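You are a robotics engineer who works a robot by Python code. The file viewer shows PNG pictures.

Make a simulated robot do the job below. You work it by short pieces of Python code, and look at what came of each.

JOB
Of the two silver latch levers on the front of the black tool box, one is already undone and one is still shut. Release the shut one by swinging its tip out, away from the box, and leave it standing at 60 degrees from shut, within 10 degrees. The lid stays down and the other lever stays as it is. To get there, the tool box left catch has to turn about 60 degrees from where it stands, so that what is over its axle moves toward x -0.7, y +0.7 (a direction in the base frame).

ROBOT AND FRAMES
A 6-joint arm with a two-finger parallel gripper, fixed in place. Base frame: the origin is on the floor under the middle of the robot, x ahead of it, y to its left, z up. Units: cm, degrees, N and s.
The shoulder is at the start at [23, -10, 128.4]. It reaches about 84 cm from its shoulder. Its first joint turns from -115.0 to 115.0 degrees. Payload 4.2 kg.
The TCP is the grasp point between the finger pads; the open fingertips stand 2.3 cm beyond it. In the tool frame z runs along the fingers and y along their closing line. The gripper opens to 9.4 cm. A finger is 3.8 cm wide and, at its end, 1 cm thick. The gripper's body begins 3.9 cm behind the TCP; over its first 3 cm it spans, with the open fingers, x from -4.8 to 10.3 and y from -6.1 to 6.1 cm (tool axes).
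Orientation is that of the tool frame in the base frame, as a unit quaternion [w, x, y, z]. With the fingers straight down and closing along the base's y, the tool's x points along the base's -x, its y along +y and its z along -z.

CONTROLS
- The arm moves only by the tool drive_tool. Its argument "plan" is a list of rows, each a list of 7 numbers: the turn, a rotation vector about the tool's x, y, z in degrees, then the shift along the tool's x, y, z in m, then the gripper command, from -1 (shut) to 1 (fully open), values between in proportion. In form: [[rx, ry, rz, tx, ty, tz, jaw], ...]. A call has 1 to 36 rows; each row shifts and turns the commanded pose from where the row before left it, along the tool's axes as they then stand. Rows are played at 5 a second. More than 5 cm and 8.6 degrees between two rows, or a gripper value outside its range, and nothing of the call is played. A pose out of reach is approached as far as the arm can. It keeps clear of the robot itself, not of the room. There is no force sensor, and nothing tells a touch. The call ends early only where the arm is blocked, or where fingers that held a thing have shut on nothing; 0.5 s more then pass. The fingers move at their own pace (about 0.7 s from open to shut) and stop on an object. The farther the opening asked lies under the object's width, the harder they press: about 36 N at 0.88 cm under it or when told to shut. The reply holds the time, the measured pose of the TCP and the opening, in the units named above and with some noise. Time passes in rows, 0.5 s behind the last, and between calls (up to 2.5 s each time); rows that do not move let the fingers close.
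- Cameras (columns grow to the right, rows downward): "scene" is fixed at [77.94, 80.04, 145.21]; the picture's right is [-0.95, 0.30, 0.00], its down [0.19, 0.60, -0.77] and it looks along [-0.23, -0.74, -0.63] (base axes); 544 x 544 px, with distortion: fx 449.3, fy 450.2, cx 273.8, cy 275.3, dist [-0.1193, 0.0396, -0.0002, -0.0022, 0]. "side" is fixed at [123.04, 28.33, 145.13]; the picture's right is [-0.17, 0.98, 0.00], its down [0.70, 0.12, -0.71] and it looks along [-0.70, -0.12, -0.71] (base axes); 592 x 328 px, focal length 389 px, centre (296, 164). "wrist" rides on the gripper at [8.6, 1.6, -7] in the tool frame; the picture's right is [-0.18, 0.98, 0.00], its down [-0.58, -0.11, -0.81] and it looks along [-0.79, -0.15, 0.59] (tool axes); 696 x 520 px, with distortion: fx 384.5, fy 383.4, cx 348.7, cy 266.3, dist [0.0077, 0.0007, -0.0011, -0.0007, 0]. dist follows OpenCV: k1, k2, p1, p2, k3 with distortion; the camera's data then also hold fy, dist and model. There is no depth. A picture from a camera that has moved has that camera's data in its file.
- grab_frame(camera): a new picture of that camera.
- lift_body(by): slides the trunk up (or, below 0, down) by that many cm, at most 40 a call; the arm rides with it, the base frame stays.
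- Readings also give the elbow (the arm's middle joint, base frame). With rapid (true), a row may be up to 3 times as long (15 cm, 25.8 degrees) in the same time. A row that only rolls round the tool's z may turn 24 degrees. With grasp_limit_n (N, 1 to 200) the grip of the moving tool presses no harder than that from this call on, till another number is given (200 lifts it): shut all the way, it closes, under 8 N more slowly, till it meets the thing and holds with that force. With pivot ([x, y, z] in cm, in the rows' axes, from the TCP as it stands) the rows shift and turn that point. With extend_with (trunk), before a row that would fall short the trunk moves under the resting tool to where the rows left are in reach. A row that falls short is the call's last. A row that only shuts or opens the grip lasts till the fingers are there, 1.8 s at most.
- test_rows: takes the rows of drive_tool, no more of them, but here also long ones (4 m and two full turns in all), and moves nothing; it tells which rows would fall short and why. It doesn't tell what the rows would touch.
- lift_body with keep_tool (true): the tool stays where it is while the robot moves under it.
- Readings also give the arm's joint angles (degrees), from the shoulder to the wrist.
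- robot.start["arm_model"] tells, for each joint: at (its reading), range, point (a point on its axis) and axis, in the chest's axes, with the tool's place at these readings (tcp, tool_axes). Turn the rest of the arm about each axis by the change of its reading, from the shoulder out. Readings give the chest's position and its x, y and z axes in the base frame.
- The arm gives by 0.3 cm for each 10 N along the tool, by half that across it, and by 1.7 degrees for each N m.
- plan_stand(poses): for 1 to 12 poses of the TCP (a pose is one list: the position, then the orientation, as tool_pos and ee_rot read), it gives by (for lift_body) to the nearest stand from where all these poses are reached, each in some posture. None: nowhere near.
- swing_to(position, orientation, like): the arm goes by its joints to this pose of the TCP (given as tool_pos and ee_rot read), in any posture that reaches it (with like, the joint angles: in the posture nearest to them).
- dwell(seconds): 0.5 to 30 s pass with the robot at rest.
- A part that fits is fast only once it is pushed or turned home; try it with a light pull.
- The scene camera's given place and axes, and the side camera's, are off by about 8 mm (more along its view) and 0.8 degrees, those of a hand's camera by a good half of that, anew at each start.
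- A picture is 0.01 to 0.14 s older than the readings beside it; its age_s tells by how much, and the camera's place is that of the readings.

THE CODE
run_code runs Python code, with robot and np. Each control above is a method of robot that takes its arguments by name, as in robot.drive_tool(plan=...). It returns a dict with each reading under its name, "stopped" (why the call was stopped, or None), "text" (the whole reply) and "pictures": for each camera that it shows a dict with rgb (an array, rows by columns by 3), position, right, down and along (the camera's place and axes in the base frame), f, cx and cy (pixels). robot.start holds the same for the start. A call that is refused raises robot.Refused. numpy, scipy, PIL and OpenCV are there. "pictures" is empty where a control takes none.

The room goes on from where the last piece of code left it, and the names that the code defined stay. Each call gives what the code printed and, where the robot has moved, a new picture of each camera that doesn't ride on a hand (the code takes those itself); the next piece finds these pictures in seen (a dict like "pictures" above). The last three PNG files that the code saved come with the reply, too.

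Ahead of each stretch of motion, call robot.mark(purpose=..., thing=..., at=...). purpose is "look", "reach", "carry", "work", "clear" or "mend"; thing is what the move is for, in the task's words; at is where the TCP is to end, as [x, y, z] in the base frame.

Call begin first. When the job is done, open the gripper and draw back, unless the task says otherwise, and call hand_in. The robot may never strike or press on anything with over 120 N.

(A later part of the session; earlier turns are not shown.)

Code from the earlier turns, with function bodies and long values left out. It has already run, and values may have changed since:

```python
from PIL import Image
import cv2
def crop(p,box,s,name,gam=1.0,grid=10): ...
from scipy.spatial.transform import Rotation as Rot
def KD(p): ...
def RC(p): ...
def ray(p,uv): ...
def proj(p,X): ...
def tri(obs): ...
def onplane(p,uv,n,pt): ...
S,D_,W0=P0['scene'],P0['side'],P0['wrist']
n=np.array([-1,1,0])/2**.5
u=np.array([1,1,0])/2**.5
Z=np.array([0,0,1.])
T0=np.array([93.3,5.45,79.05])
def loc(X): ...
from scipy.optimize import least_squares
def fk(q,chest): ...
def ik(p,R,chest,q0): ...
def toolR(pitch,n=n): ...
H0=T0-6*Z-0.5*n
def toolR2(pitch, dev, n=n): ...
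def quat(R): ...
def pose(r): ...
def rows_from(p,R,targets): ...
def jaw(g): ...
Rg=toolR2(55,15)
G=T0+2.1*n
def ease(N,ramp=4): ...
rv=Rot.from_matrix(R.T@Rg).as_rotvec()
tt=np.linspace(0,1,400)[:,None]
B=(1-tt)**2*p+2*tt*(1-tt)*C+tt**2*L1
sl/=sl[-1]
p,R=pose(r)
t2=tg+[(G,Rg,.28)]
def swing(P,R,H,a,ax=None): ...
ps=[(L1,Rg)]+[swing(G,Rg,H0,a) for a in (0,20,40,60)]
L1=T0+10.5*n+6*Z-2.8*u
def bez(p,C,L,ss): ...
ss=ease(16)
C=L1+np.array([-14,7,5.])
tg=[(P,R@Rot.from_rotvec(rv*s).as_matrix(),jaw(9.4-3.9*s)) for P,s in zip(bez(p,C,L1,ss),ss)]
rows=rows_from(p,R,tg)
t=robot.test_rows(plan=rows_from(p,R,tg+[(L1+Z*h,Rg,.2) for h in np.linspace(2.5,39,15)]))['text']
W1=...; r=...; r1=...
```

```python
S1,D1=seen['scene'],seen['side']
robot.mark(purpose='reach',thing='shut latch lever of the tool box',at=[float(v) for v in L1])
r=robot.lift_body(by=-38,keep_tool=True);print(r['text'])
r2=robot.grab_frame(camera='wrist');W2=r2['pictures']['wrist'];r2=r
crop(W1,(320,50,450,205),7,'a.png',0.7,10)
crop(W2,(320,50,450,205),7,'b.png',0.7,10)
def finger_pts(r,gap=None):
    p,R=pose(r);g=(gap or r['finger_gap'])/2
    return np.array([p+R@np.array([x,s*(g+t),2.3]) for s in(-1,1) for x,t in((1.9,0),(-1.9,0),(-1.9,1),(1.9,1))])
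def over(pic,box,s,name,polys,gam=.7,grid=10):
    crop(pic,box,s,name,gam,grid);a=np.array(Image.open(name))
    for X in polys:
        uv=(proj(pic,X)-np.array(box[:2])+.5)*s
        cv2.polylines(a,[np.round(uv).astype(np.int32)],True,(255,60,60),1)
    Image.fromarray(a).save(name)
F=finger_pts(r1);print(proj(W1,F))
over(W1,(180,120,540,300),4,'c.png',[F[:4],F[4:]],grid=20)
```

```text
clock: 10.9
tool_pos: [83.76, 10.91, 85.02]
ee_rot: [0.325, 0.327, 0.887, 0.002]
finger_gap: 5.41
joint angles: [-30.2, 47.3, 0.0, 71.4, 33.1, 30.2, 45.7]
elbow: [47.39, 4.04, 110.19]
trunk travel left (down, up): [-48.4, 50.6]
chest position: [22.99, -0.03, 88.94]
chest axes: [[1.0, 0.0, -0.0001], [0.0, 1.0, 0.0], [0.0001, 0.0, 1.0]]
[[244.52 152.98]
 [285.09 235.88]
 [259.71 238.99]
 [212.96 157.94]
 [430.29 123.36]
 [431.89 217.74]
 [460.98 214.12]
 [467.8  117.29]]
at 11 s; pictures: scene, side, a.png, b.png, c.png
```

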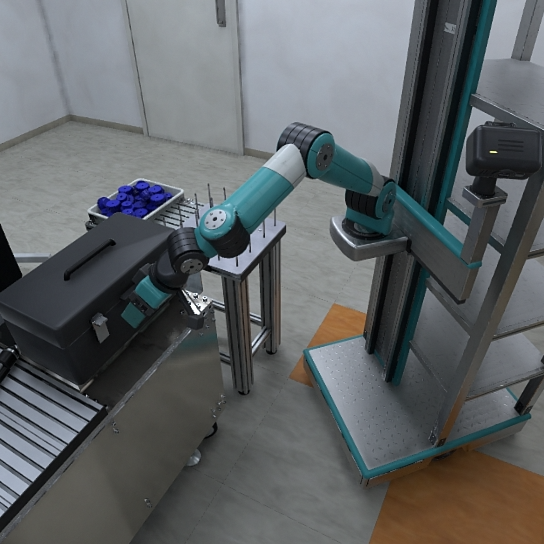

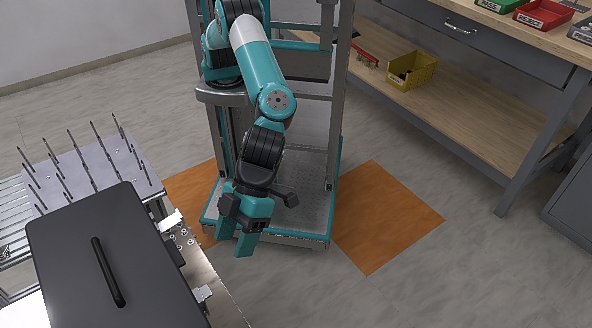

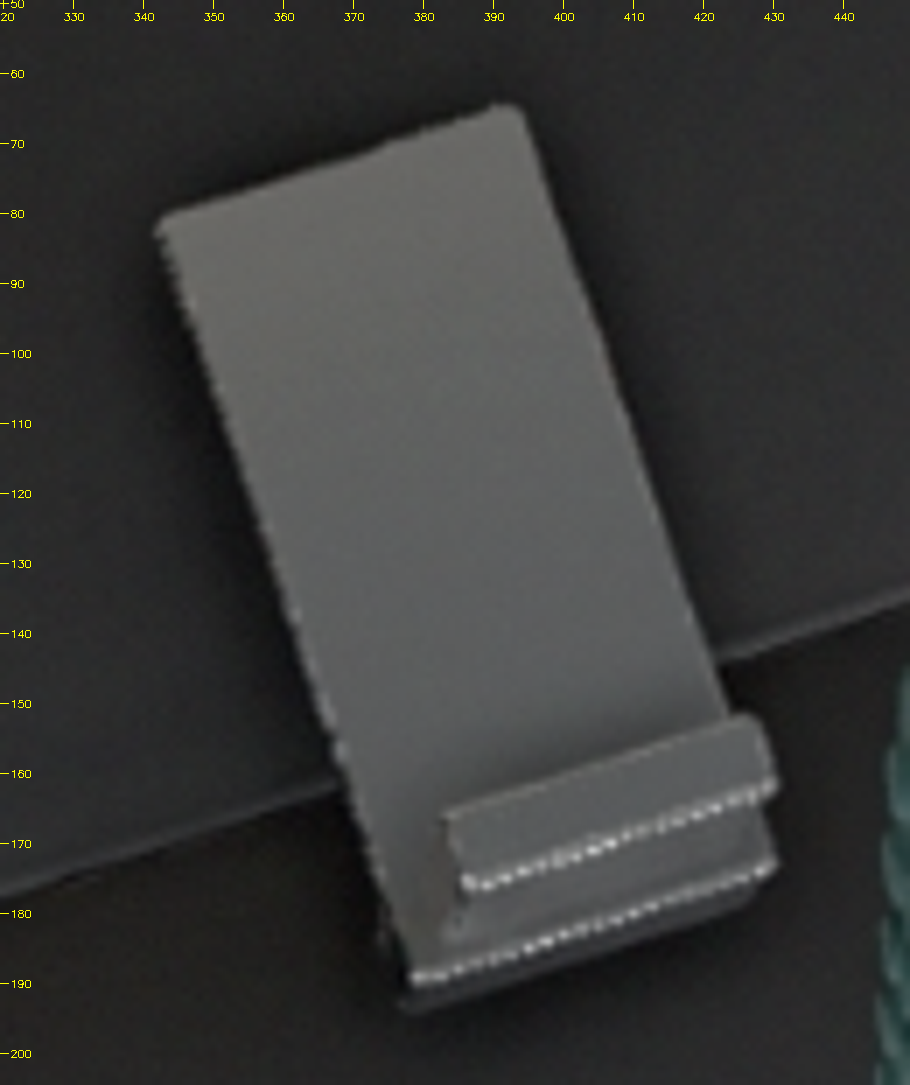

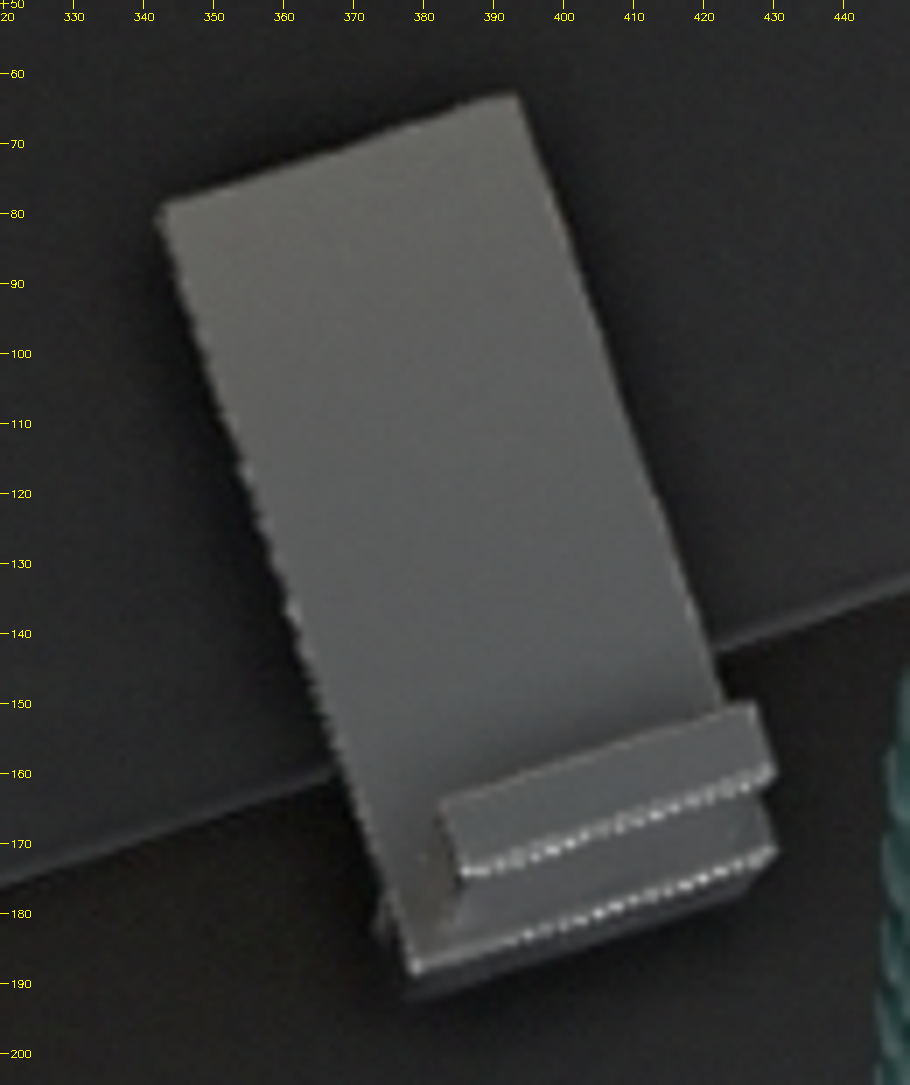

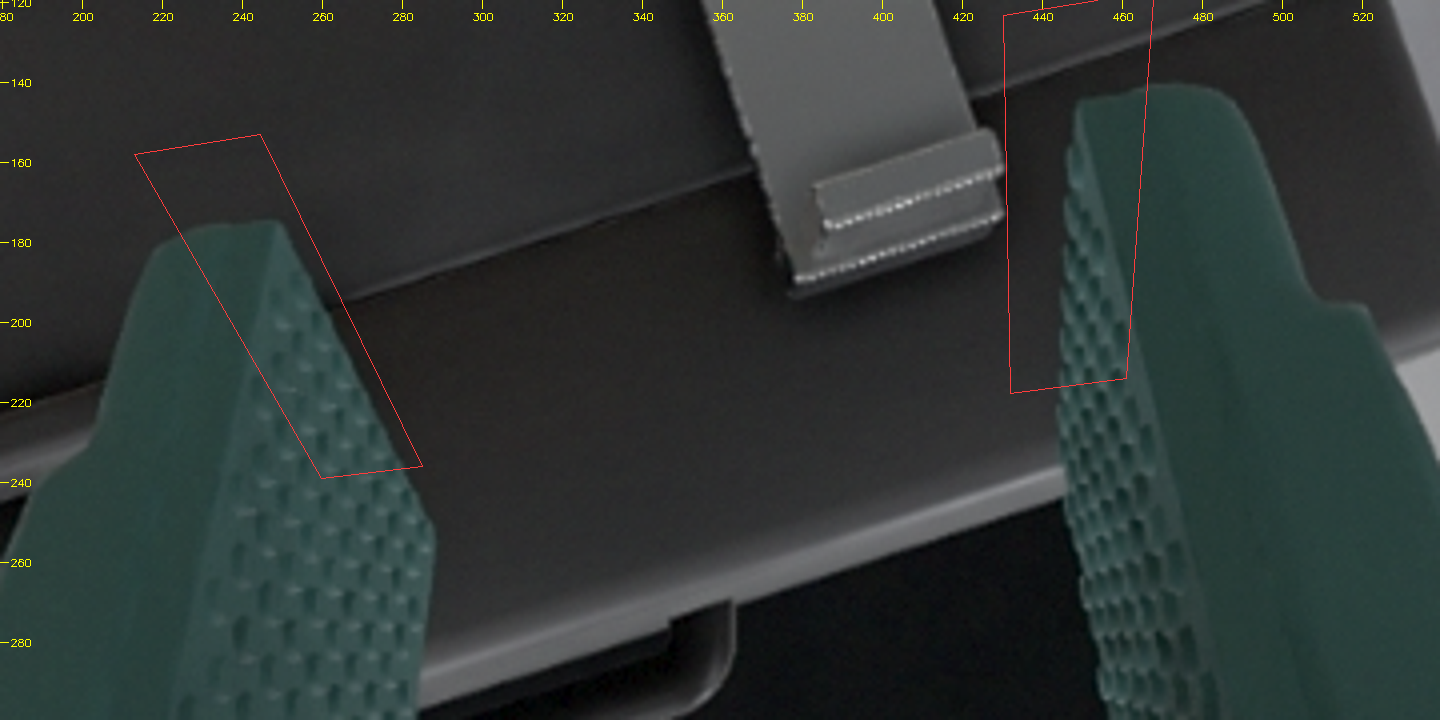

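```python
def avg(cam,k=6):
    ps=[robot.grab_frame(camera=cam)['pictures'][cam] for _ in range(k)]
    p=dict(ps[-1]);p['rgb']=np.mean([q['rgb'] for q in ps],axis=0).round().astype(np.uint8)
    for key in('position','right','down','along'): p[key]=np.mean([q[key] for q in ps],axis=0)
    return p
S2,D2,W2=avg('scene'),avg('side'),avg('wrist')
F=finger_pts(r2)
over(S2,(110,265,180,335),13,'a.png',[F[:4],F[4:]],grid=5)
over(D2,(205,195,275,265),13,'b.png',[F[:4],F[4:]],grid=5)
crop(W0,(130,110,600,300),3,'c.png',.6,20)
print(proj(S2,F),proj(D2,F),proj(W0,finger_pts(robot.start)))
```

```text
[[148.43 311.73]
 [134.81 299.03]
 [137.55 296.79]
 [151.05 309.38]
 [133.44 325.17]
 [119.11 311.85]
 [116.04 314.36]
 [130.51 327.81]] [[236.68 238.18]
 [220.73 239.41]
 [217.84 236.9 ]
 [233.76 235.77]
 [253.41 251.95]
 [237.32 253.81]
 [240.58 256.63]
 [256.68 254.65]] [[186.69 168.23]
 [238.46 246.1 ]
 [214.08 249.15]
 [156.67 172.98]
 [509.26 116.13]
 [493.2  213.93]
 [523.56 210.05]
 [548.95 109.57]]
at 11 s; pictures: a.png, b.png, c.png
```

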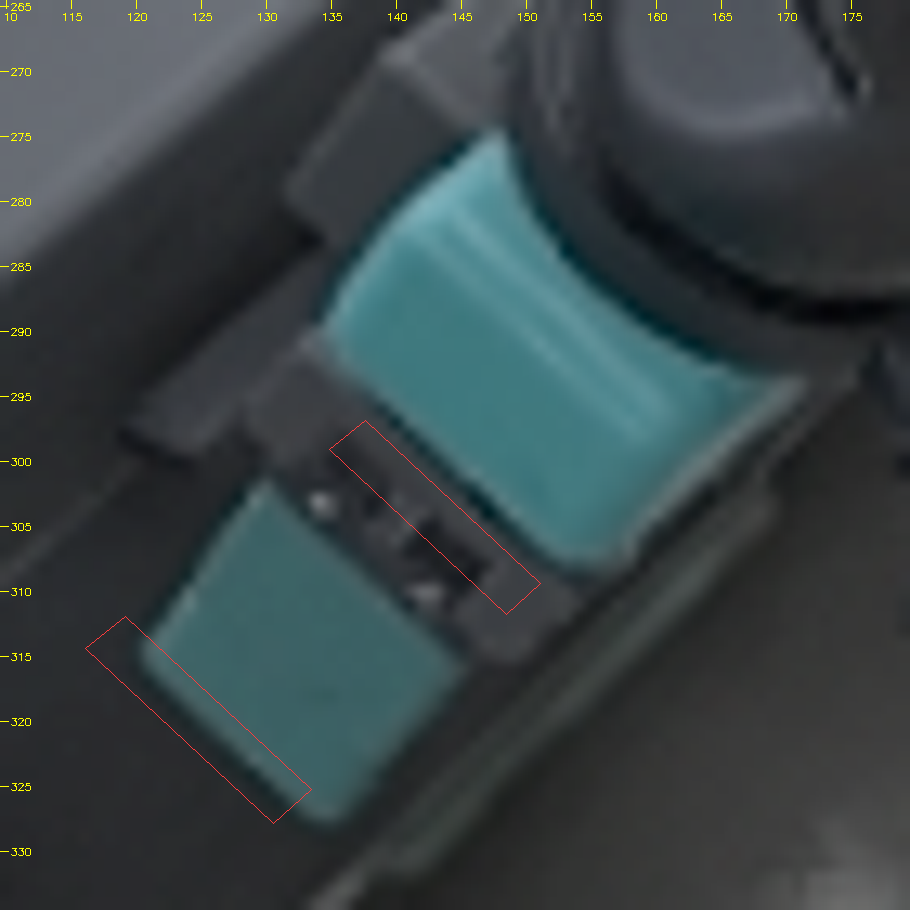

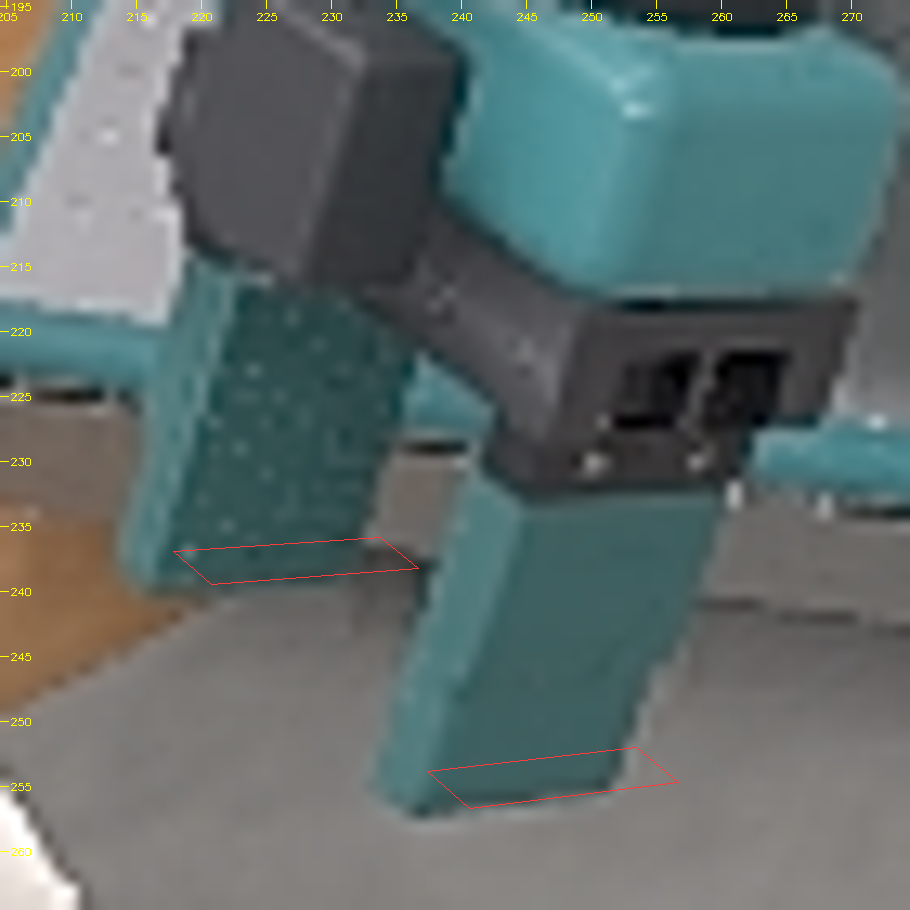

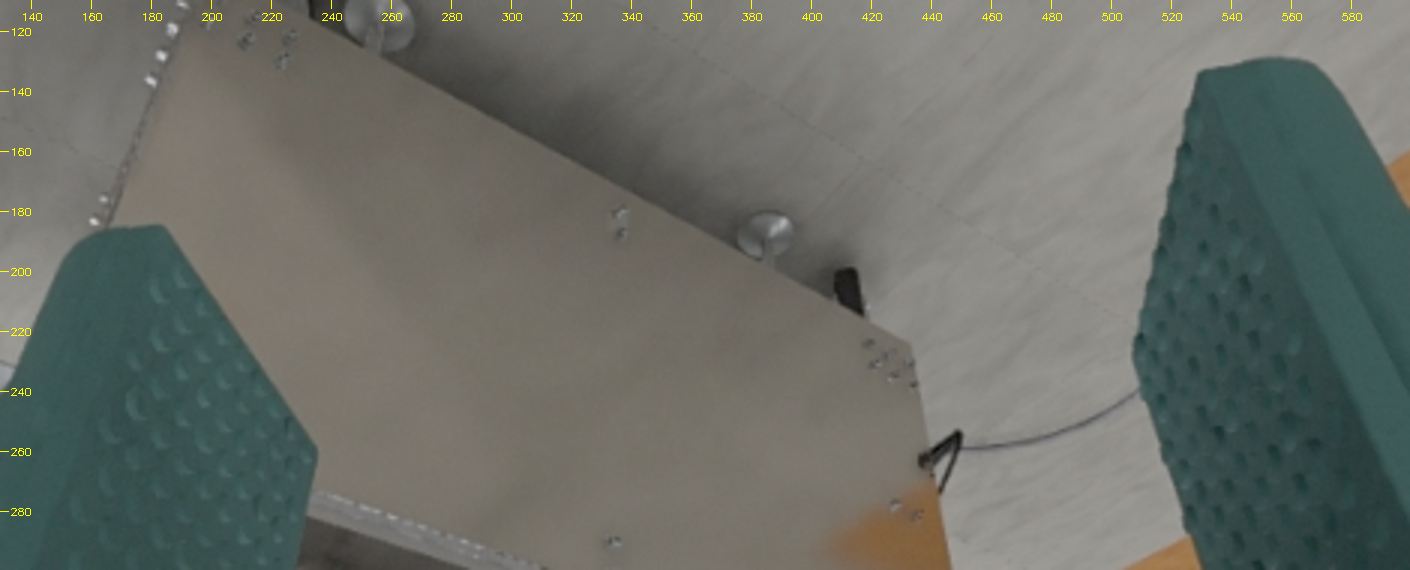

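```python
def adj(p,c):
    q=dict(p);Rc=RC(p);U_,_,V_=np.linalg.svd(Rc);Rc=U_@V_
    q['position']=np.array(p['position'])+Rc.T@c[:3]
    Rn=Rot.from_rotvec(np.radians(c[3:])).as_matrix()@Rc
    q['right'],q['down'],q['along']=Rn;return q
names=['Tx','Ty','Tz','yaw','hw','L','thw','tl','tz','tt','hk','b','s','fw','fz','dg']
x0=np.r_[np.zeros(18),93.3,5.45,79.05,45,1.5,6.3,1.2,1.8,-.1,.6,1.2,1.4,1.9,1.9,2.3,0.05]
sg=np.r_[[.6,.6,1,.6,.6,.6]*2,[.4,.4,.5,.35,.35,.35],5,5,5,5,.5,2,.5,.5,.3,.3,.5,.5,1,.06,.06,.1]
def unpack(x):
    m=dict(zip(names,x[18:]));a=np.radians(m['yaw'])
    m['u']=np.array([np.cos(a),np.sin(a),0]);m['n']=np.array([-np.sin(a),np.cos(a),0]);m['T']=x[18:21]
    m['cam']={'S':x[:6],'D':x[6:12],'W':x[12:18]};return m
def LP(m,k,s):
    a={'bot':(m['hw'],0,-m['L']),'top':(m['hw'],0,0),'tabt':(m['thw'],m['tl'],m['tz']),'tabb':(m['thw'],m['tl'],m['tz']-m['tt']),'hook':(m['hw'],-m['hk'],0)}[k]
    return m['T']+s*a[0]*m['u']+a[1]*m['n']+a[2]*Z
def FP(m,r,sx,sy,t):
    p,R=pose(r);return p+R@np.array([sx*m['fw'],sy*(r['finger_gap']/2+(t if t else m['dg'])),m['fz']])
lev=[('W',W2,'bot',-1,(342.3,78.8),.5),('W',W2,'bot',1,(393.2,62.3),.5),('W',W2,'top',-1,(378.7,188.3),.5),('W',W2,'top',1,(430.5,171.3),.5),
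('W',W2,'tabt',-1,(385.5,174.8),.5),('W',W2,'tabt',1,(430.5,160.3),.5),('W',W2,'tabb',-1,(382.3,164),.5),('W',W2,'tabb',1,(427.3,149.7),.5),('W',W2,'hook',-1,(377,193),1.5),('W',W2,'hook',1,(425,177.5),1.5),
('W',W0,'bot',-1,(267.3,356.3),.7),('W',W0,'bot',1,(280.7,360),.7),
('S',S,'bot',-1,(109.3,334.3),.5),('S',S,'bot',1,(100,343.3),.5),('S',S,'tabt',-1,(107.5,318.3),.6),('S',S,'tabt',1,(99.3,324.7),.6),('S',S,'top',-1,(102,314),.7),('S',S,'top',1,(92.7,322),.6),('S',S,'hook',-1,(98,311.7),.7),
('D',D_,'tabt',-1,(206,283.2),.5),('D',D_,'tabt',1,(212,294),.5),('D',D_,'top',-1,(197,286.3),.5),('D',D_,'top',1,(203.8,300.3),.6)]
r0=robot.start
fin=[('W',W0,r0,1,-1,0,(183.5,184.5),1.5),('W',W0,r0,-1,-1,0,(235.8,259),1.5),('W',W0,r0,1,1,0,(529,133.5),1.5),('W',W0,r0,-1,1,0,(508.5,226),2),
('W',W1,r1,1,-1,0,(248.5,174.3),1.5),('W',W1,r1,-1,-1,0,(288.8,251),1.5),('W',W1,r1,1,1,0,(448.7,144.3),1.5),('W',W1,r1,-1,1,0,(445,231),4),
('S',S2,r2,-1,1,1,(119.5,314.7),.7),('S',S2,r2,1,1,1,(134.7,329),.7),
('D',D2,r2,-1,1,1,(236.3,257.7),.7),('D',D2,r2,1,1,1,(252,255.7),.7),('D',D2,r2,-1,1,0,(232.5,254.8),.7),('D',D2,r2,-1,-1,1,(213,238),.7),('D',D2,r2,-1,-1,0,(216,240.5),.7),('D',D2,r2,1,-1,0,(231.7,239.3),.7)]
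def ridge(pic,x,y,h=4):
    g=pic['rgb'].astype(float).mean(2)[int(y)-h:int(y)+h+1,x];g=g-np.median(g);k=g.argmax();w=np.clip(g[max(k-1,0):k+2],0,None)
    return (x,int(y)-h+(np.arange(max(k-1,0),max(k-1,0)+len(w))@w)/w.sum())
seam=[('W',W2,ridge(W2,x,278-(x)*0.3235),.7) for x in (10,50,90,120,280,320,360,430,470,495)]+[('S',S,ridge(S,x,y,3),.5) for x,y in((75,340),(82,333),(110,309),(115,304),(152,272),(170,256))]
print([s[2] for s in seam])
def res(x):
    m=unpack(x);o=[(x-x0)/sg]
    for c,pic,k,s,uv,w in lev:o.append((proj(adj(pic,m['cam'][c]),LP(m,k,s))[0]-uv)/w)
    for c,pic,r,sx,sy,t,uv,w in fin:o.append((proj(adj(pic,m['cam'][c]),FP(m,r,sx,sy,t))[0]-uv)/w)
    for c,pic,uv,w in seam:
        O,d=ray(adj(pic,m['cam'][c]),uv);N=np.cross(m['T']-m['b']*m['n']-m['s']*Z-O,m['u']);N/=np.linalg.norm(N);o.append([N@d*pic['f']/w])
    return np.concatenate(o)
def solve():
    s=least_squares(res,x0,x_scale=sg);sd=np.sqrt(np.diag(np.linalg.inv(s.jac.T@s.jac)))
    print('cost',s.cost,len(s.fun)-len(x0));print(s.x[:18].reshape(3,6))
    print({k:(round(float(a),2),round(float(b),2)) for k,a,b in zip(names,s.x[18:],sd[18:])});print(s.fun[len(x0):]);return unpack(s.x)
m=solve()
```

```text
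[(10, np.float64(270.42857142857144)), (50, np.float64(262.13513513513516)), (90, np.float64(249.07462686567163)), (120, np.float64(239.50980392156862)), (280, np.float64(187.83673469387756)), (320, np.float64(174.76923076923077)), (360, np.float64(162.0)), (430, np.float64(139.08219178082192)), (470, np.float64(125.79545454545455)), (495, np.float64(117.34117647058824)), (75, np.float64(339.95238095238096)), (82, np.float64(333.54545454545456)), (110, np.float64(308.87951807228916)), (115, np.float64(304.64)), (152, np.float64(271.6060606060606)), (170, np.float64(255.775))]
cost 35.799108947797805 94
[[-0.06  0.12 -0.52 -0.15  0.32 -0.47]
 [ 0.31  0.07  0.95 -0.   -0.41 -0.51]
 [-0.37 -0.61  0.37  0.12 -0.61  0.18]]
{'Tx': (93.71, 0.09), 'Ty': (6.91, 0.06), 'Tz': (81.18, 0.06), 'yaw': (44.92, 0.36), 'hw': (1.46, 0.02), 'L': (6.29, 0.06), 'thw': (1.18, 0.02), 'tl': (1.62, 0.06), 'tz': (-0.2, 0.03), 'tt': (0.56, 0.03), 'hk': (1.21, 0.14), 'b': (1.58, 0.14), 's': (2.13, 0.05), 'fw': (1.85, 0.03), 'fz': (2.28, 0.06), 'dg': (0.11, 0.04)}
[-0.36 -0.15  0.28  0.07  0.07 -0.35 -0.4   0.11  0.46 -0.19  0.43 -0.42
 -0.21  0.36 -0.3  -0.2  -0.04  0.19  0.44 -0.04  0.76  0.68 -0.21 -0.12
  0.33  0.05  0.13 -0.26 -0.69 -1.3  -0.32  0.03  0.19 -0.73 -0.91  0.53
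 -0.08 -0.08 -0.2   0.24 -0.04 -0.91 -0.87  0.42  0.33 -1.35  1.96  1.08
  1.21  1.1   0.4   1.41 -0.47  1.66 -1.25 -2.04 -1.9  -0.25 -0.62 -1.47
 -0.18  0.43  1.43  1.85 -0.16 -0.13 -0.06  0.54  0.4   0.31  1.18  1.09
  0.22  0.37 -0.36 -0.02 -0.12 -0.29 -3.17  1.2   0.87  0.87  0.39  0.15
  0.33  0.01 -0.34 -0.69  0.02  0.24 -0.1  -0.37  0.17  0.23]
at 11 s; pictures: none, as the robot has not moved
```

```python
seam=seam[1:];m=solve()
T,u,n=m['T'].copy(),m['u'],m['n']
def loc(X): X=np.array(X)-T; return np.array([X@u,X@n,X[2]])
Sa,Da,Wa=adj(S,m['cam']['S']),adj(D2,m['cam']['D']),adj(W2,m['cam']['W'])
def lever_polys(ang,du=0,hn=-.2,hz=-6.1,th=.35):
    H=T+hn*n+hz*Z;Q=Rot.from_rotvec(np.cross(Z,n)*np.radians(ang)).as_matrix()
    f=lambda a,b,c:H+Q@(T+a*u+b*n+c*Z-H)+du*u
    w,L,tw,tl,tz,tt,hk=[m[k] for k in('hw','L','thw','tl','tz','tt','hk')]
    return [np.array([f(-w,0,0),f(w,0,0),f(w,0,-L),f(-w,0,-L)]),np.array([f(-w,0,0),f(w,0,0),f(w,-hk,0),f(-w,-hk,0)]),
      np.array([f(-tw,0,tz),f(tw,0,tz),f(tw,tl,tz),f(-tw,tl,tz)]),np.array([f(-tw,tl,tz-tt),f(tw,tl,tz-tt),f(tw,tl,tz),f(-tw,tl,tz)])]
for k,(a,b) in {'hook far':((185.3,274.7),(177,207.7)),'hook near':((178.3,282.3),(182.7,216)),'keeper far':((164.3,259.7),(151.3,211.5)),'keeper near':((160,263.7),(154,217.5)),'block far':((167.5,271.5),(155.3,221.3)),'block near':((161,277),(159,229))}.items():
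    X,e=tri([(Sa,a),(Da,b)]);print(k,loc(X),e[0])
X,e=tri([(Sa,(181.8,278.5)),(Da,(179.8,211.8))]);du=loc(X)[0]
for ang in (80,):
    over(Sa,(150,252,195,297),18,'a.png',lever_polys(ang,du),grid=5)
    over(Da,(140,195,200,245),15,'b.png',lever_polys(ang,du),1,grid=5)
crop(Wa,(0,180,70,310),7,'c.png',.6,10)
```

```text
cost 29.204774800298935 93
[[-0.01  0.16 -0.5  -0.21  0.37 -0.37]
 [ 0.31  0.07  0.97 -0.   -0.4  -0.5 ]
 [-0.38 -0.61  0.37  0.14 -0.64  0.11]]
{'Tx': (93.71, 0.09), 'Ty': (6.92, 0.06), 'Tz': (81.19, 0.06), 'yaw': (45.14, 0.37), 'hw': (1.46, 0.02), 'L': (6.29, 0.06), 'thw': (1.18, 0.02), 'tl': (1.62, 0.06), 'tz': (-0.2, 0.03), 'tt': (0.55, 0.03), 'hk': (1.22, 0.14), 'b': (1.56, 0.14), 's': (2.12, 0.05), 'fw': (1.85, 0.03), 'fz': (2.28, 0.06), 'dg': (0.11, 0.04)}
[-0.42  0.05  0.14 -0.05  0.25 -0.3  -0.27 -0.05  0.47 -0.1   0.37 -0.51
 -0.22  0.48 -0.38 -0.29  0.05  0.21  0.5  -0.09  0.77  0.7  -0.18 -0.15
  0.26  0.07  0.1  -0.26 -0.65 -1.31 -0.25 -0.01  0.19 -0.74 -0.87  0.5
 -0.14 -0.1  -0.23  0.23  0.01 -0.99 -0.93  0.49  0.37 -1.36  1.95  1.22
  1.24  1.17  0.37  1.3  -0.47  1.55 -1.26 -1.95 -1.87 -0.22 -0.63 -1.53
 -0.17  0.39  1.48  1.89 -0.16 -0.06 -0.06  0.55  0.41  0.33  1.18  1.1
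  0.22  0.37 -0.36 -0.02 -0.11 -0.28  0.27 -0.    0.06 -0.01 -0.12  0.19
  0.1  -0.13 -0.42  0.08  0.29 -0.09 -0.37  0.11  0.15]
hook far [-23.37   4.96  -3.78] 0.0995012670759019
hook near [-20.49   5.03  -3.87] 0.011895286256447804
keeper far [-22.69  -0.25  -0.53] 0.09578757359759624
keeper near [-21.1   -0.36  -0.72] 0.1334487940028951
block far [-23.02  -0.26  -4.33] 0.040357261128095304
block near [-20.62  -0.38  -4.34] 0.01831435016489788
at 11 s; pictures: a.png, b.png, c.png
```

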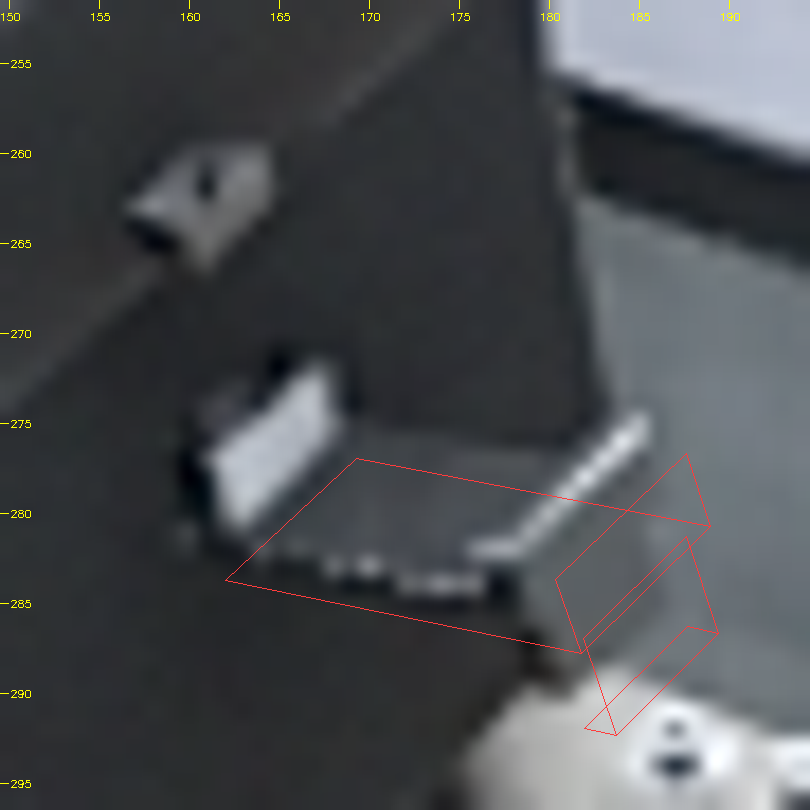

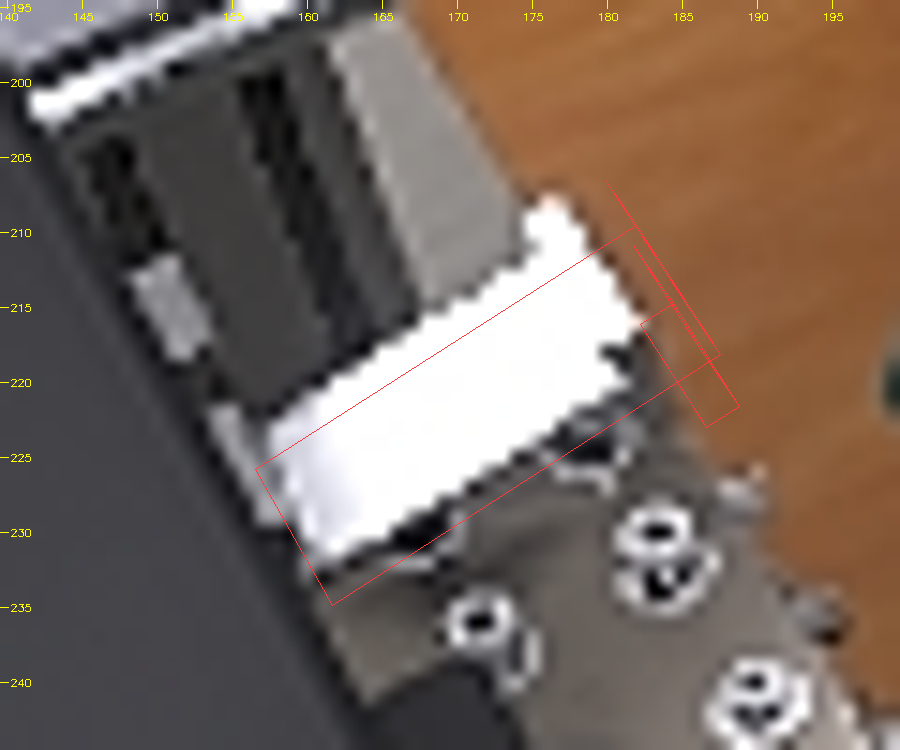

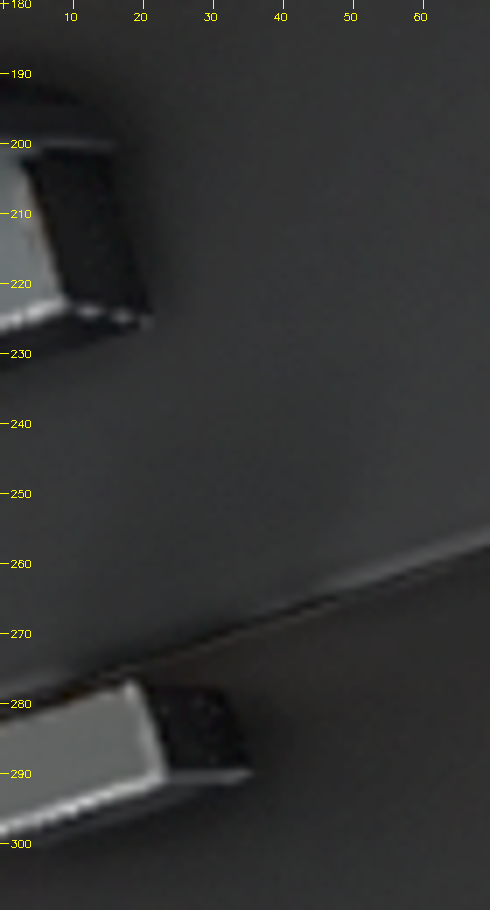

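```python
X,e=tri([(Sa,(159.8,281.3)),(Wa,(15.5,200))]);print('plate heel',loc(X),e)
for k,(a,b) in {'block top':((161,277),(9,223)),'keeper top':((160,263.7),(23,290.5)),'keeper root':((156.7,263),(35,290))}.items():
    X,e=tri([(Sa,a),(Wa,b)]);print(k,loc(X),e[0])
for uv in [(159.8,281.3),(164,282),(169,283),(174,284),(177,284.3),(176,282),(178.3,282.3)]:
    print(loc(onplane(Sa,uv,u,T+(du+1.46)*u)))
print('tab',loc(onplane(Sa,(180.7,290),u,T+(du+1.18)*u)))
print('ledge',loc(tri([(Sa,(212,301)),(Da,(183,219))])[0]))
H=T-0.45*n-5.65*Z
def hand_pts(P,R,g):
    f=[[x,s*(g/2+t),2.3] for x in(-1.9,1.9) for s in(-1,1) for t in(0,1)]
    b=[[x,y,z] for x in(-4.8,10.3) for y in(-6.1,6.1) for z in(-3.9,-6.9)]
    return np.array([loc(P+R@np.array(v)) for v in f]),np.array([loc(P+R@np.array(v)) for v in b])
ch=np.array(r2['chest position'])
for dev in (12,15):
    Rg=toolR2(55,dev,n)
    G=T+2.15*n-0.2*Z; G=G+u*((T-0.5*Z-G)@Rg[:,1])/(u@Rg[:,1])
    print(dev,loc(G))
    for a in (0,20,40,60,66):
        P,R=swing(G,Rg,H,a);print(a,loc(P),*ik(P,R,ch,[-25,70,0,40,50,30,20]))
print(*hand_pts(G,Rg,4.6));print(*hand_pts(*swing(G,Rg,H,60),4.6))
for k in ('top','tabt','tabb','hook'):
    print(k,[Rg.T@(LP(m,k,s)-G) for s in(-1,1)])
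```

```text
plate heel [-20.65  -0.99  -5.87] [np.float64(0.09340660348270276), np.float64(0.0934066034826696)]
block top [-20.96  -0.54  -4.55] 0.12723384399741938
keeper top [-21.36  -0.47  -0.77] 0.03298768149831023
keeper root [-21.34  -1.38  -0.81] 0.11661768947415811
[-20.47  -0.93  -5.77]
[-20.47   0.43  -5.48]
[-20.47   2.02  -5.2 ]
[-20.47   3.58  -4.92]
[-20.47   4.53  -4.66]
[-20.47   4.35  -4.01]
[-20.47   5.06  -3.83]
tab [-20.75   5.1   -6.45]
ledge [-30.37   6.65 -17.06]
12 [-0.31  2.15 -0.2 ]
0 [-0.31  2.15 -0.2 ] [-25.24  69.01   0.    33.72  39.53  44.13  30.09] 5.332449902528453e-11
20 [-0.31  3.86 -1.42] [-31.49  68.65   0.    46.26  50.99  20.12  31.57] 3.388762116562619e-14
40 [-0.31  5.04 -3.15] [-35.83  77.39   0.    43.26  64.07   2.02  31.47] 7.818720716971051e-13
60 [-0.31  5.57 -5.18] [-37.22  98.98   0.    10.99  72.59 -11.33  18.03] 0.07776286899799492
66 [-0.31  5.59 -5.81] [-36.9  101.83   0.     9.26  73.04 -17.29  17.89] 0.6804236835502564
15 [-0.4   2.15 -0.2 ]
0 [-0.4   2.15 -0.2 ] [-24.14  64.16   0.    44.15  32.49  37.79  36.3 ] 4.460237437043345e-14
20 [-0.4   3.86 -1.42] [-30.76  65.48   0.    53.26  46.84  15.7   35.19] 2.490828020372303e-14
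40 [-0.4   5.04 -3.15] [-35.3   74.1    0.    50.89  61.12  -1.88  35.2 ] 2.507229953375504e-11
60 [-0.4   5.57 -5.18] [-36.89  89.94   0.    32.76  72.64 -16.49  29.86] 2.9445059081794213e-14
66 [-0.4   5.59 -5.81] [-36.69  98.23   0.    18.37  73.25 -19.99  22.98] 8.096209417367181e-12
[[-2.02 -1.02 -1.42]
 [-2.99 -1.17 -1.63]
 [ 2.42 -0.34 -0.44]
 [ 3.39 -0.19 -0.23]
 [-2.02  2.09 -3.6 ]
 [-2.99  1.94 -3.81]
 [ 2.42  2.77 -2.62]
 [ 3.39  2.92 -2.41]] [[-7.3  -0.53  4.35]
 [-8.07  1.14  6.72]
 [ 4.49  1.28  6.93]
 [ 3.71  2.95  9.31]
 [-7.3  11.84 -4.32]
 [-8.07 13.5  -1.94]
 [ 4.49 13.65 -1.73]
 [ 3.71 15.32  0.64]]
[[-2.02  2.93 -3.04]
 [-2.99  2.67 -3.02]
 [ 2.42  4.12 -3.14]
 [ 3.39  4.37 -3.16]
 [-2.02  2.6  -6.82]
 [-2.99  2.34 -6.8 ]
 [ 2.42  3.78 -6.93]
 [ 3.39  4.04 -6.95]] [[ -7.3    8.17  -0.59]
 [ -8.07  11.05  -0.84]
 [  4.49  11.31  -0.86]
 [  3.71  14.2   -1.11]
 [ -7.3    6.85 -15.63]
 [ -8.07   9.74 -15.88]
 [  4.49  10.   -15.9 ]
 [  3.71  12.88 -16.16]]
top [array([-1.88, -1.31,  0.76]), array([-1.88,  1.52,  1.51])]
tabt [array([-0.43, -0.83,  0.09]), array([-0.43,  1.44,  0.7 ])]
tabb [array([-0.12, -0.95,  0.53]), array([-0.12,  1.32,  1.13])]
hook [array([-2.87, -1.49,  1.43]), array([-2.87,  1.34,  2.19])]
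at 11 s; pictures: none, as the robot has not moved
```

```python
H=T-0.4*n-5.65*Z
Rg=toolR2(55,15,n)
def grasp_pt():
    G=T+2.1*n+0.35*Z; return G+u*((T-0.65*Z-0.1*n-G)@Rg[:,1])/(u@Rg[:,1])
G=grasp_pt();PG=G-2.6*Rg[:,2]+1.3*Rg[:,0];print(loc(G),loc(PG))
p,R=pose(r2);rv=Rot.from_matrix(R.T@Rg).as_rotvec()
tg=[(p+(PG-p)*s,R@Rot.from_rotvec(rv*s).as_matrix(),jaw(4.8)) for s in ease(5,3)]
robot.mark(purpose='reach',thing='shut latch lever of the tool box',at=[float(v) for v in G])
r3=robot.drive_tool(plan=rows_from(p,R,tg));print(r3['text']);print(PG)
W3,S3,D3=avg('wrist'),avg('scene'),avg('side')
over(adj(W3,m['cam']['W']),(200,0,500,300),3,'a.png',lever_polys(0),grid=20)
F=finger_pts(r3)
over(adj(D3,m['cam']['D']),(170,245,250,325),11,'b.png',[F[:4],F[4:]]+lever_polys(0),grid=5)
crop(W3,(270,60,420,260),6,'c.png',.7,10)
for k in ('bot','top','tabt','tabb'): print(k,proj(adj(W3,m['cam']['W']),[LP(m,k,-1),LP(m,k,1)]))
```

```text
[-0.56  2.1   0.35] [-1.23  4.61  1.66]
clock: 12.2
tool_pos: [89.58, 9.11, 82.61]
ee_rot: [0.319, 0.323, 0.891, 0.001]
finger_gap: 4.8
joint angles: [-25.7, 58.1, 0.0, 53.5, 32.1, 35.7, 39.1]
elbow: [51.54, 3.46, 104.44]
joints allow a turn about the tool's z of: [130.0, -210.0]
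trunk travel left (down, up): [-48.4, 50.6]
chest position: [22.98, -0.03, 88.94]
chest axes: [[1.0, 0.0, 0.0], [0.0, 1.0, 0.0], [0.0, 0.0, 1.0]]
[89.58  9.3  82.85]
bot [[289.97  90.33]
 [358.67  68.78]]
top [[338.2  237.24]
 [407.8  214.73]]
tabt [[343.24 223.82]
 [405.78 203.63]]
tabb [[338.42 209.17]
 [400.87 189.07]]
at 12 s; pictures: scene, side, a.png, b.png, c.png
```

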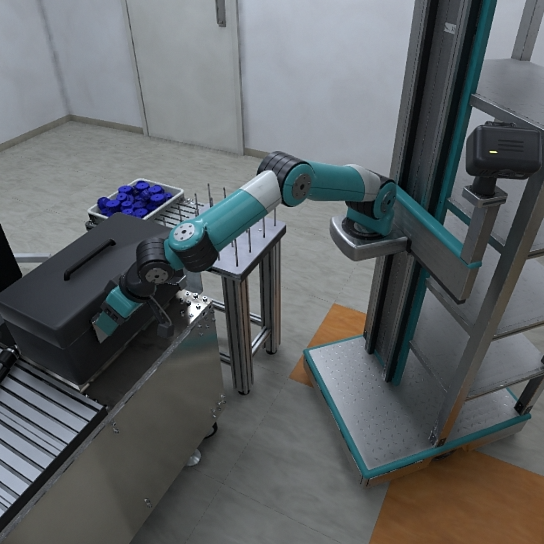

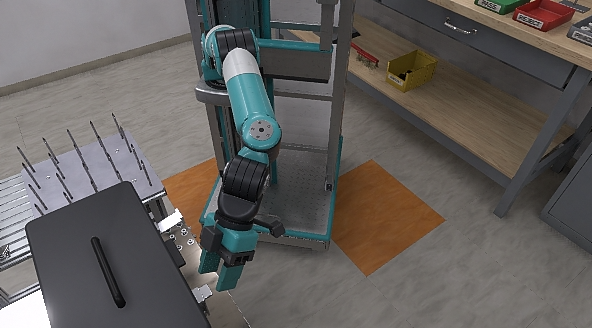

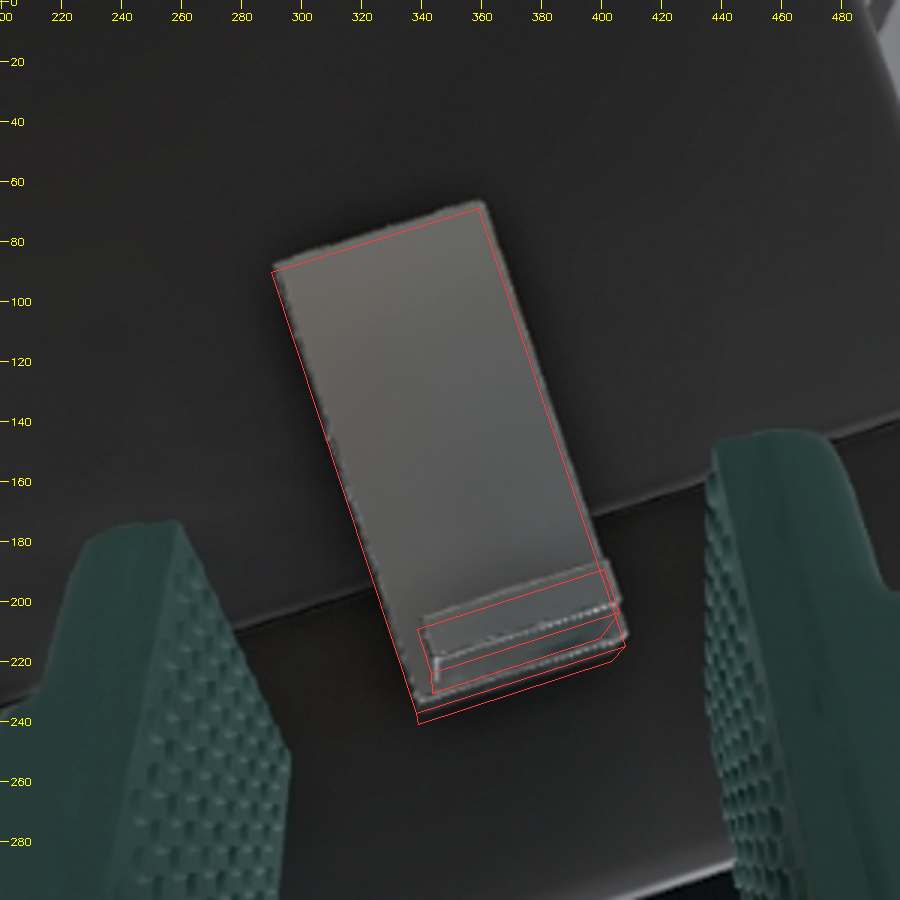

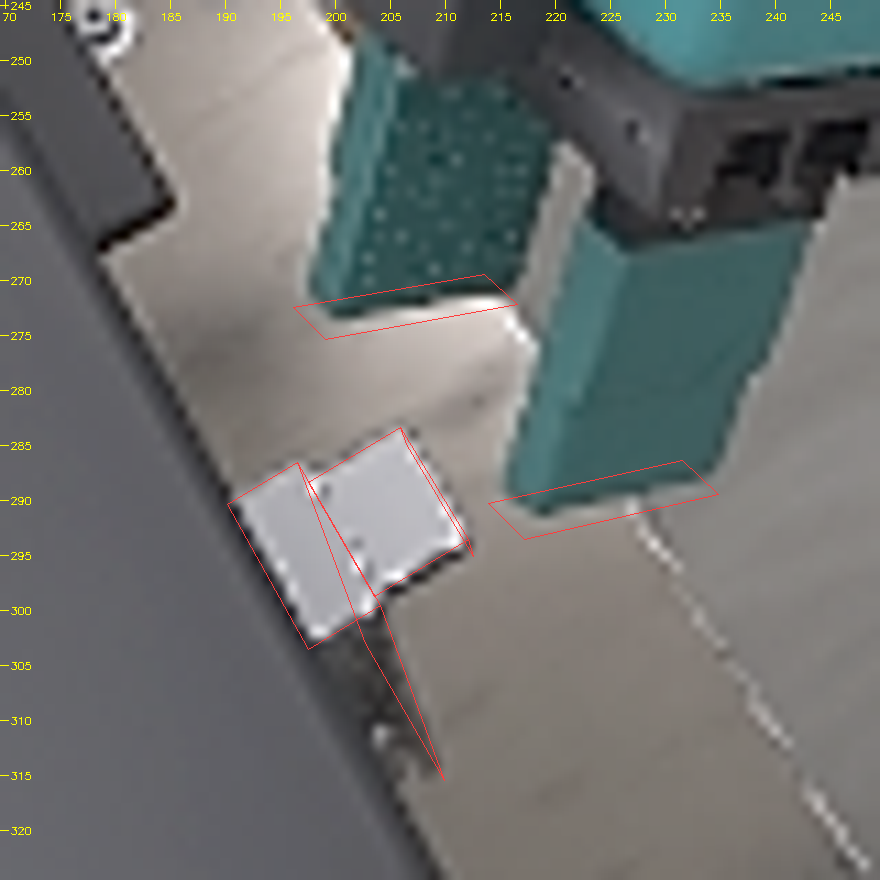

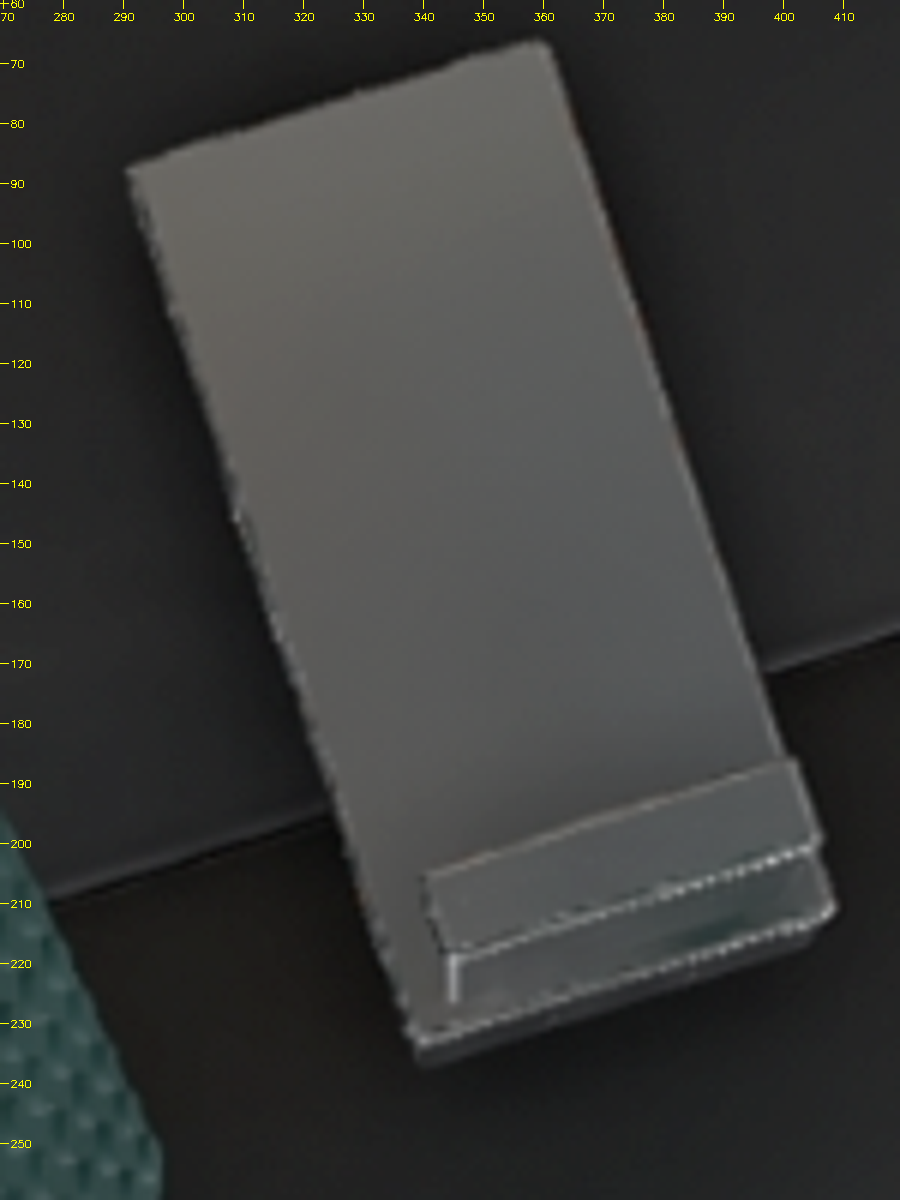

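```python
for r_,W in((r0,W0),(r1,W1),(r2,W2),(r3,W3)):
    p,R=pose(r_);print(R.T@(W['position']-p),R.T@W['along'])
lev+=[('W',W3,'bot',-1,(291.5,87.3),1.),('W',W3,'bot',1,(360.3,65.3),1.),('W',W3,'top',-1,(339.3,233.7),1.),('W',W3,'top',1,(408.7,211.7),1.),
('W',W3,'tabt',-1,(345,219),1.),('W',W3,'tabt',1,(406.7,200),1.),('W',W3,'tabb',-1,(340.3,205),1.),('W',W3,'tabb',1,(402,185.3),1.)]
fin+=[('D',D3,r3,-1,1,1,(218.3,291.8),.7),('D',D3,r3,1,1,1,(234.3,288),.7),('D',D3,r3,-1,1,0,(215,289),.7),('D',D3,r3,-1,-1,1,(197.3,271),.7),('D',D3,r3,-1,-1,0,(199.8,273.7),.7),('D',D3,r3,1,-1,0,(216.3,271),.7)]
m=solve()
T,u,n=m['T'].copy(),m['u'],m['n']
H=T-0.4*n-5.65*Z;Rg=toolR2(55,15,n);G=grasp_pt();print(G,loc(G),loc(pose(r3)[0]))
print(np.degrees(Rot.from_matrix(pose(r3)[1].T@Rg).as_rotvec()))
p,R=pose(r3)
tg=[(G,Rg,0)]+[(*swing(G,Rg,H,a),-1) for a in np.linspace(4,64,16)]
print(robot.test_rows(plan=rows_from(p,R,tg))['text'])
```

```text
[ 8.53  1.55 -7.06] [-0.79 -0.15  0.59]
[ 8.39  1.66 -7.14] [-0.79 -0.15  0.59]
[ 8.34  1.55 -7.05] [-0.79 -0.15  0.59]
[ 8.43  1.69 -7.13] [-0.79 -0.15  0.59]
cost 45.06612766355877 121
[[ 0.39 -0.11 -1.3  -0.15  0.53 -0.05]
 [ 0.45 -0.12 -0.76 -0.16 -0.44 -0.28]
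 [-0.4  -0.45  0.06 -0.27 -0.67  0.23]]
{'Tx': (93.95, 0.07), 'Ty': (6.84, 0.05), 'Tz': (81.07, 0.06), 'yaw': (45.52, 0.32), 'hw': (1.51, 0.01), 'L': (6.51, 0.04), 'thw': (1.21, 0.01), 'tl': (1.68, 0.06), 'tz': (-0.2, 0.02), 'tt': (0.57, 0.02), 'hk': (1.23, 0.14), 'b': (1.52, 0.14), 's': (2.16, 0.05), 'fw': (1.88, 0.02), 'fz': (2.27, 0.06), 'dg': (0.21, 0.03)}
[-0.35 -0.83  0.24 -0.93  0.22 -0.66 -0.02 -0.35  0.41 -0.74  0.17 -0.99
 -0.23 -0.1  -0.56 -0.7   0.15  0.1   0.72 -0.19  0.6   1.55  0.09  0.85
  0.28  0.57 -0.19  0.56 -0.63 -1.48 -0.41 -0.01  0.06 -1.01 -1.31  0.45
 -0.25 -0.37 -0.15  0.36  0.21 -0.91 -1.01  0.71  0.49 -1.12  0.39  0.85
 -0.31  1.5   0.25  0.49  0.06  0.24 -0.34  1.39 -0.17  0.53 -0.38  0.92
 -0.32  0.84  2.97  0.83  1.57  0.86 -0.32  1.51 -0.76  1.54 -1.27 -2.02
 -2.28 -0.35  0.23 -1.52  0.07  0.34  2.15  1.27  0.54 -0.45 -0.18 -0.11
  0.11 -0.16  1.62  0.9   0.9   0.32 -0.16 -0.47 -0.09 -0.59 -0.95  0.19
  0.51  0.19  0.18  0.6  -0.25  0.57 -0.61 -0.07 -0.15 -0.37  0.56  0.26
  0.29  0.03 -0.14  0.11 -0.07 -0.35 -0.66  0.13  0.33 -0.09 -0.37  0.05
  0.06]
[92.06  7.92 81.42] [-0.56  2.1   0.35] [-1.44  4.7   1.54]
[-0.35 -0.4  -0.06]
every row is in reach
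at 12 s; pictures: scene, side
```

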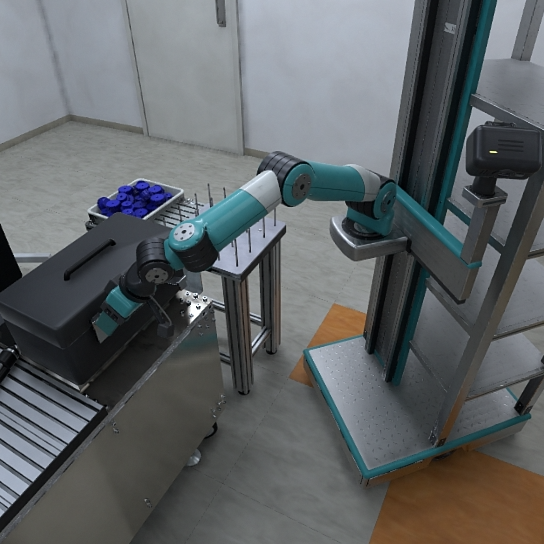

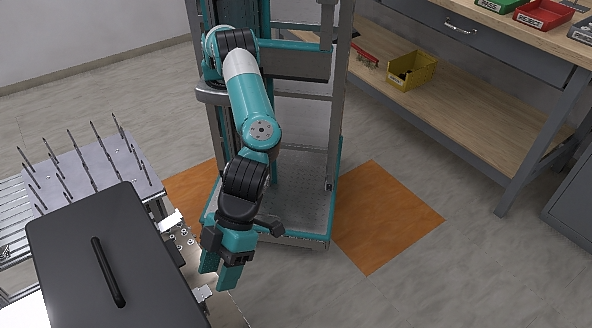

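```python
H=T-0.4*n-5.8*Z
p,R=pose(r3);rv=Rot.from_matrix(R.T@Rg).as_rotvec()
tg=[(p+(G+0.1*Z-p)*s,R@Rot.from_rotvec(rv*s).as_matrix(),jaw(4.8-0.6*s)) for s in ease(4,2)]
rows=rows_from(p,R,tg)+[[0,0,0,0,0,0,-1]]
robot.mark(purpose='reach',thing='tip of the shut latch lever',at=[float(v) for v in G])
r4=robot.drive_tool(plan=rows,grasp_limit_n=25);print(r4['text']);print(loc(pose(r4)[0]))
W4,S4,D4=avg('wrist'),avg('scene'),avg('side')
def show(r,W,S_,Dd,ang):
    lp=lever_polys(ang,0,-.4,-5.8);F=finger_pts(r)
    over(adj(W,m['cam']['W']),(180,40,520,360),3,'a.png',lp,grid=20)
    over(adj(Dd,m['cam']['D']),(170,245,270,328),10,'b.png',[F[:4],F[4:]]+lp,grid=5)
    over(adj(S_,m['cam']['S']),(70,280,170,370),10,'c.png',lp,grid=5)
show(r4,W4,S4,D4,0)
```

```text
clock: 14.4
tool_pos: [91.88, 7.96, 81.78]
ee_rot: [0.324, 0.323, 0.889, 0.0]
finger_gap: 3.09
joint angles: [-23.9, 63.7, 0.0, 44.1, 32.5, 38.1, 35.7]
elbow: [53.32, 3.41, 101.26]
joints allow a turn about the tool's z of: [130.0, -200.0]
trunk travel left (down, up): [-48.4, 50.6]
chest position: [22.98, -0.03, 88.94]
chest axes: [[1.0, 0.0, 0.0], [0.0, 1.0, 0.0], [0.0, 0.0, 1.0]]
[-0.65  2.26  0.71]
at 14 s; pictures: scene, side, a.png, b.png, c.png
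```

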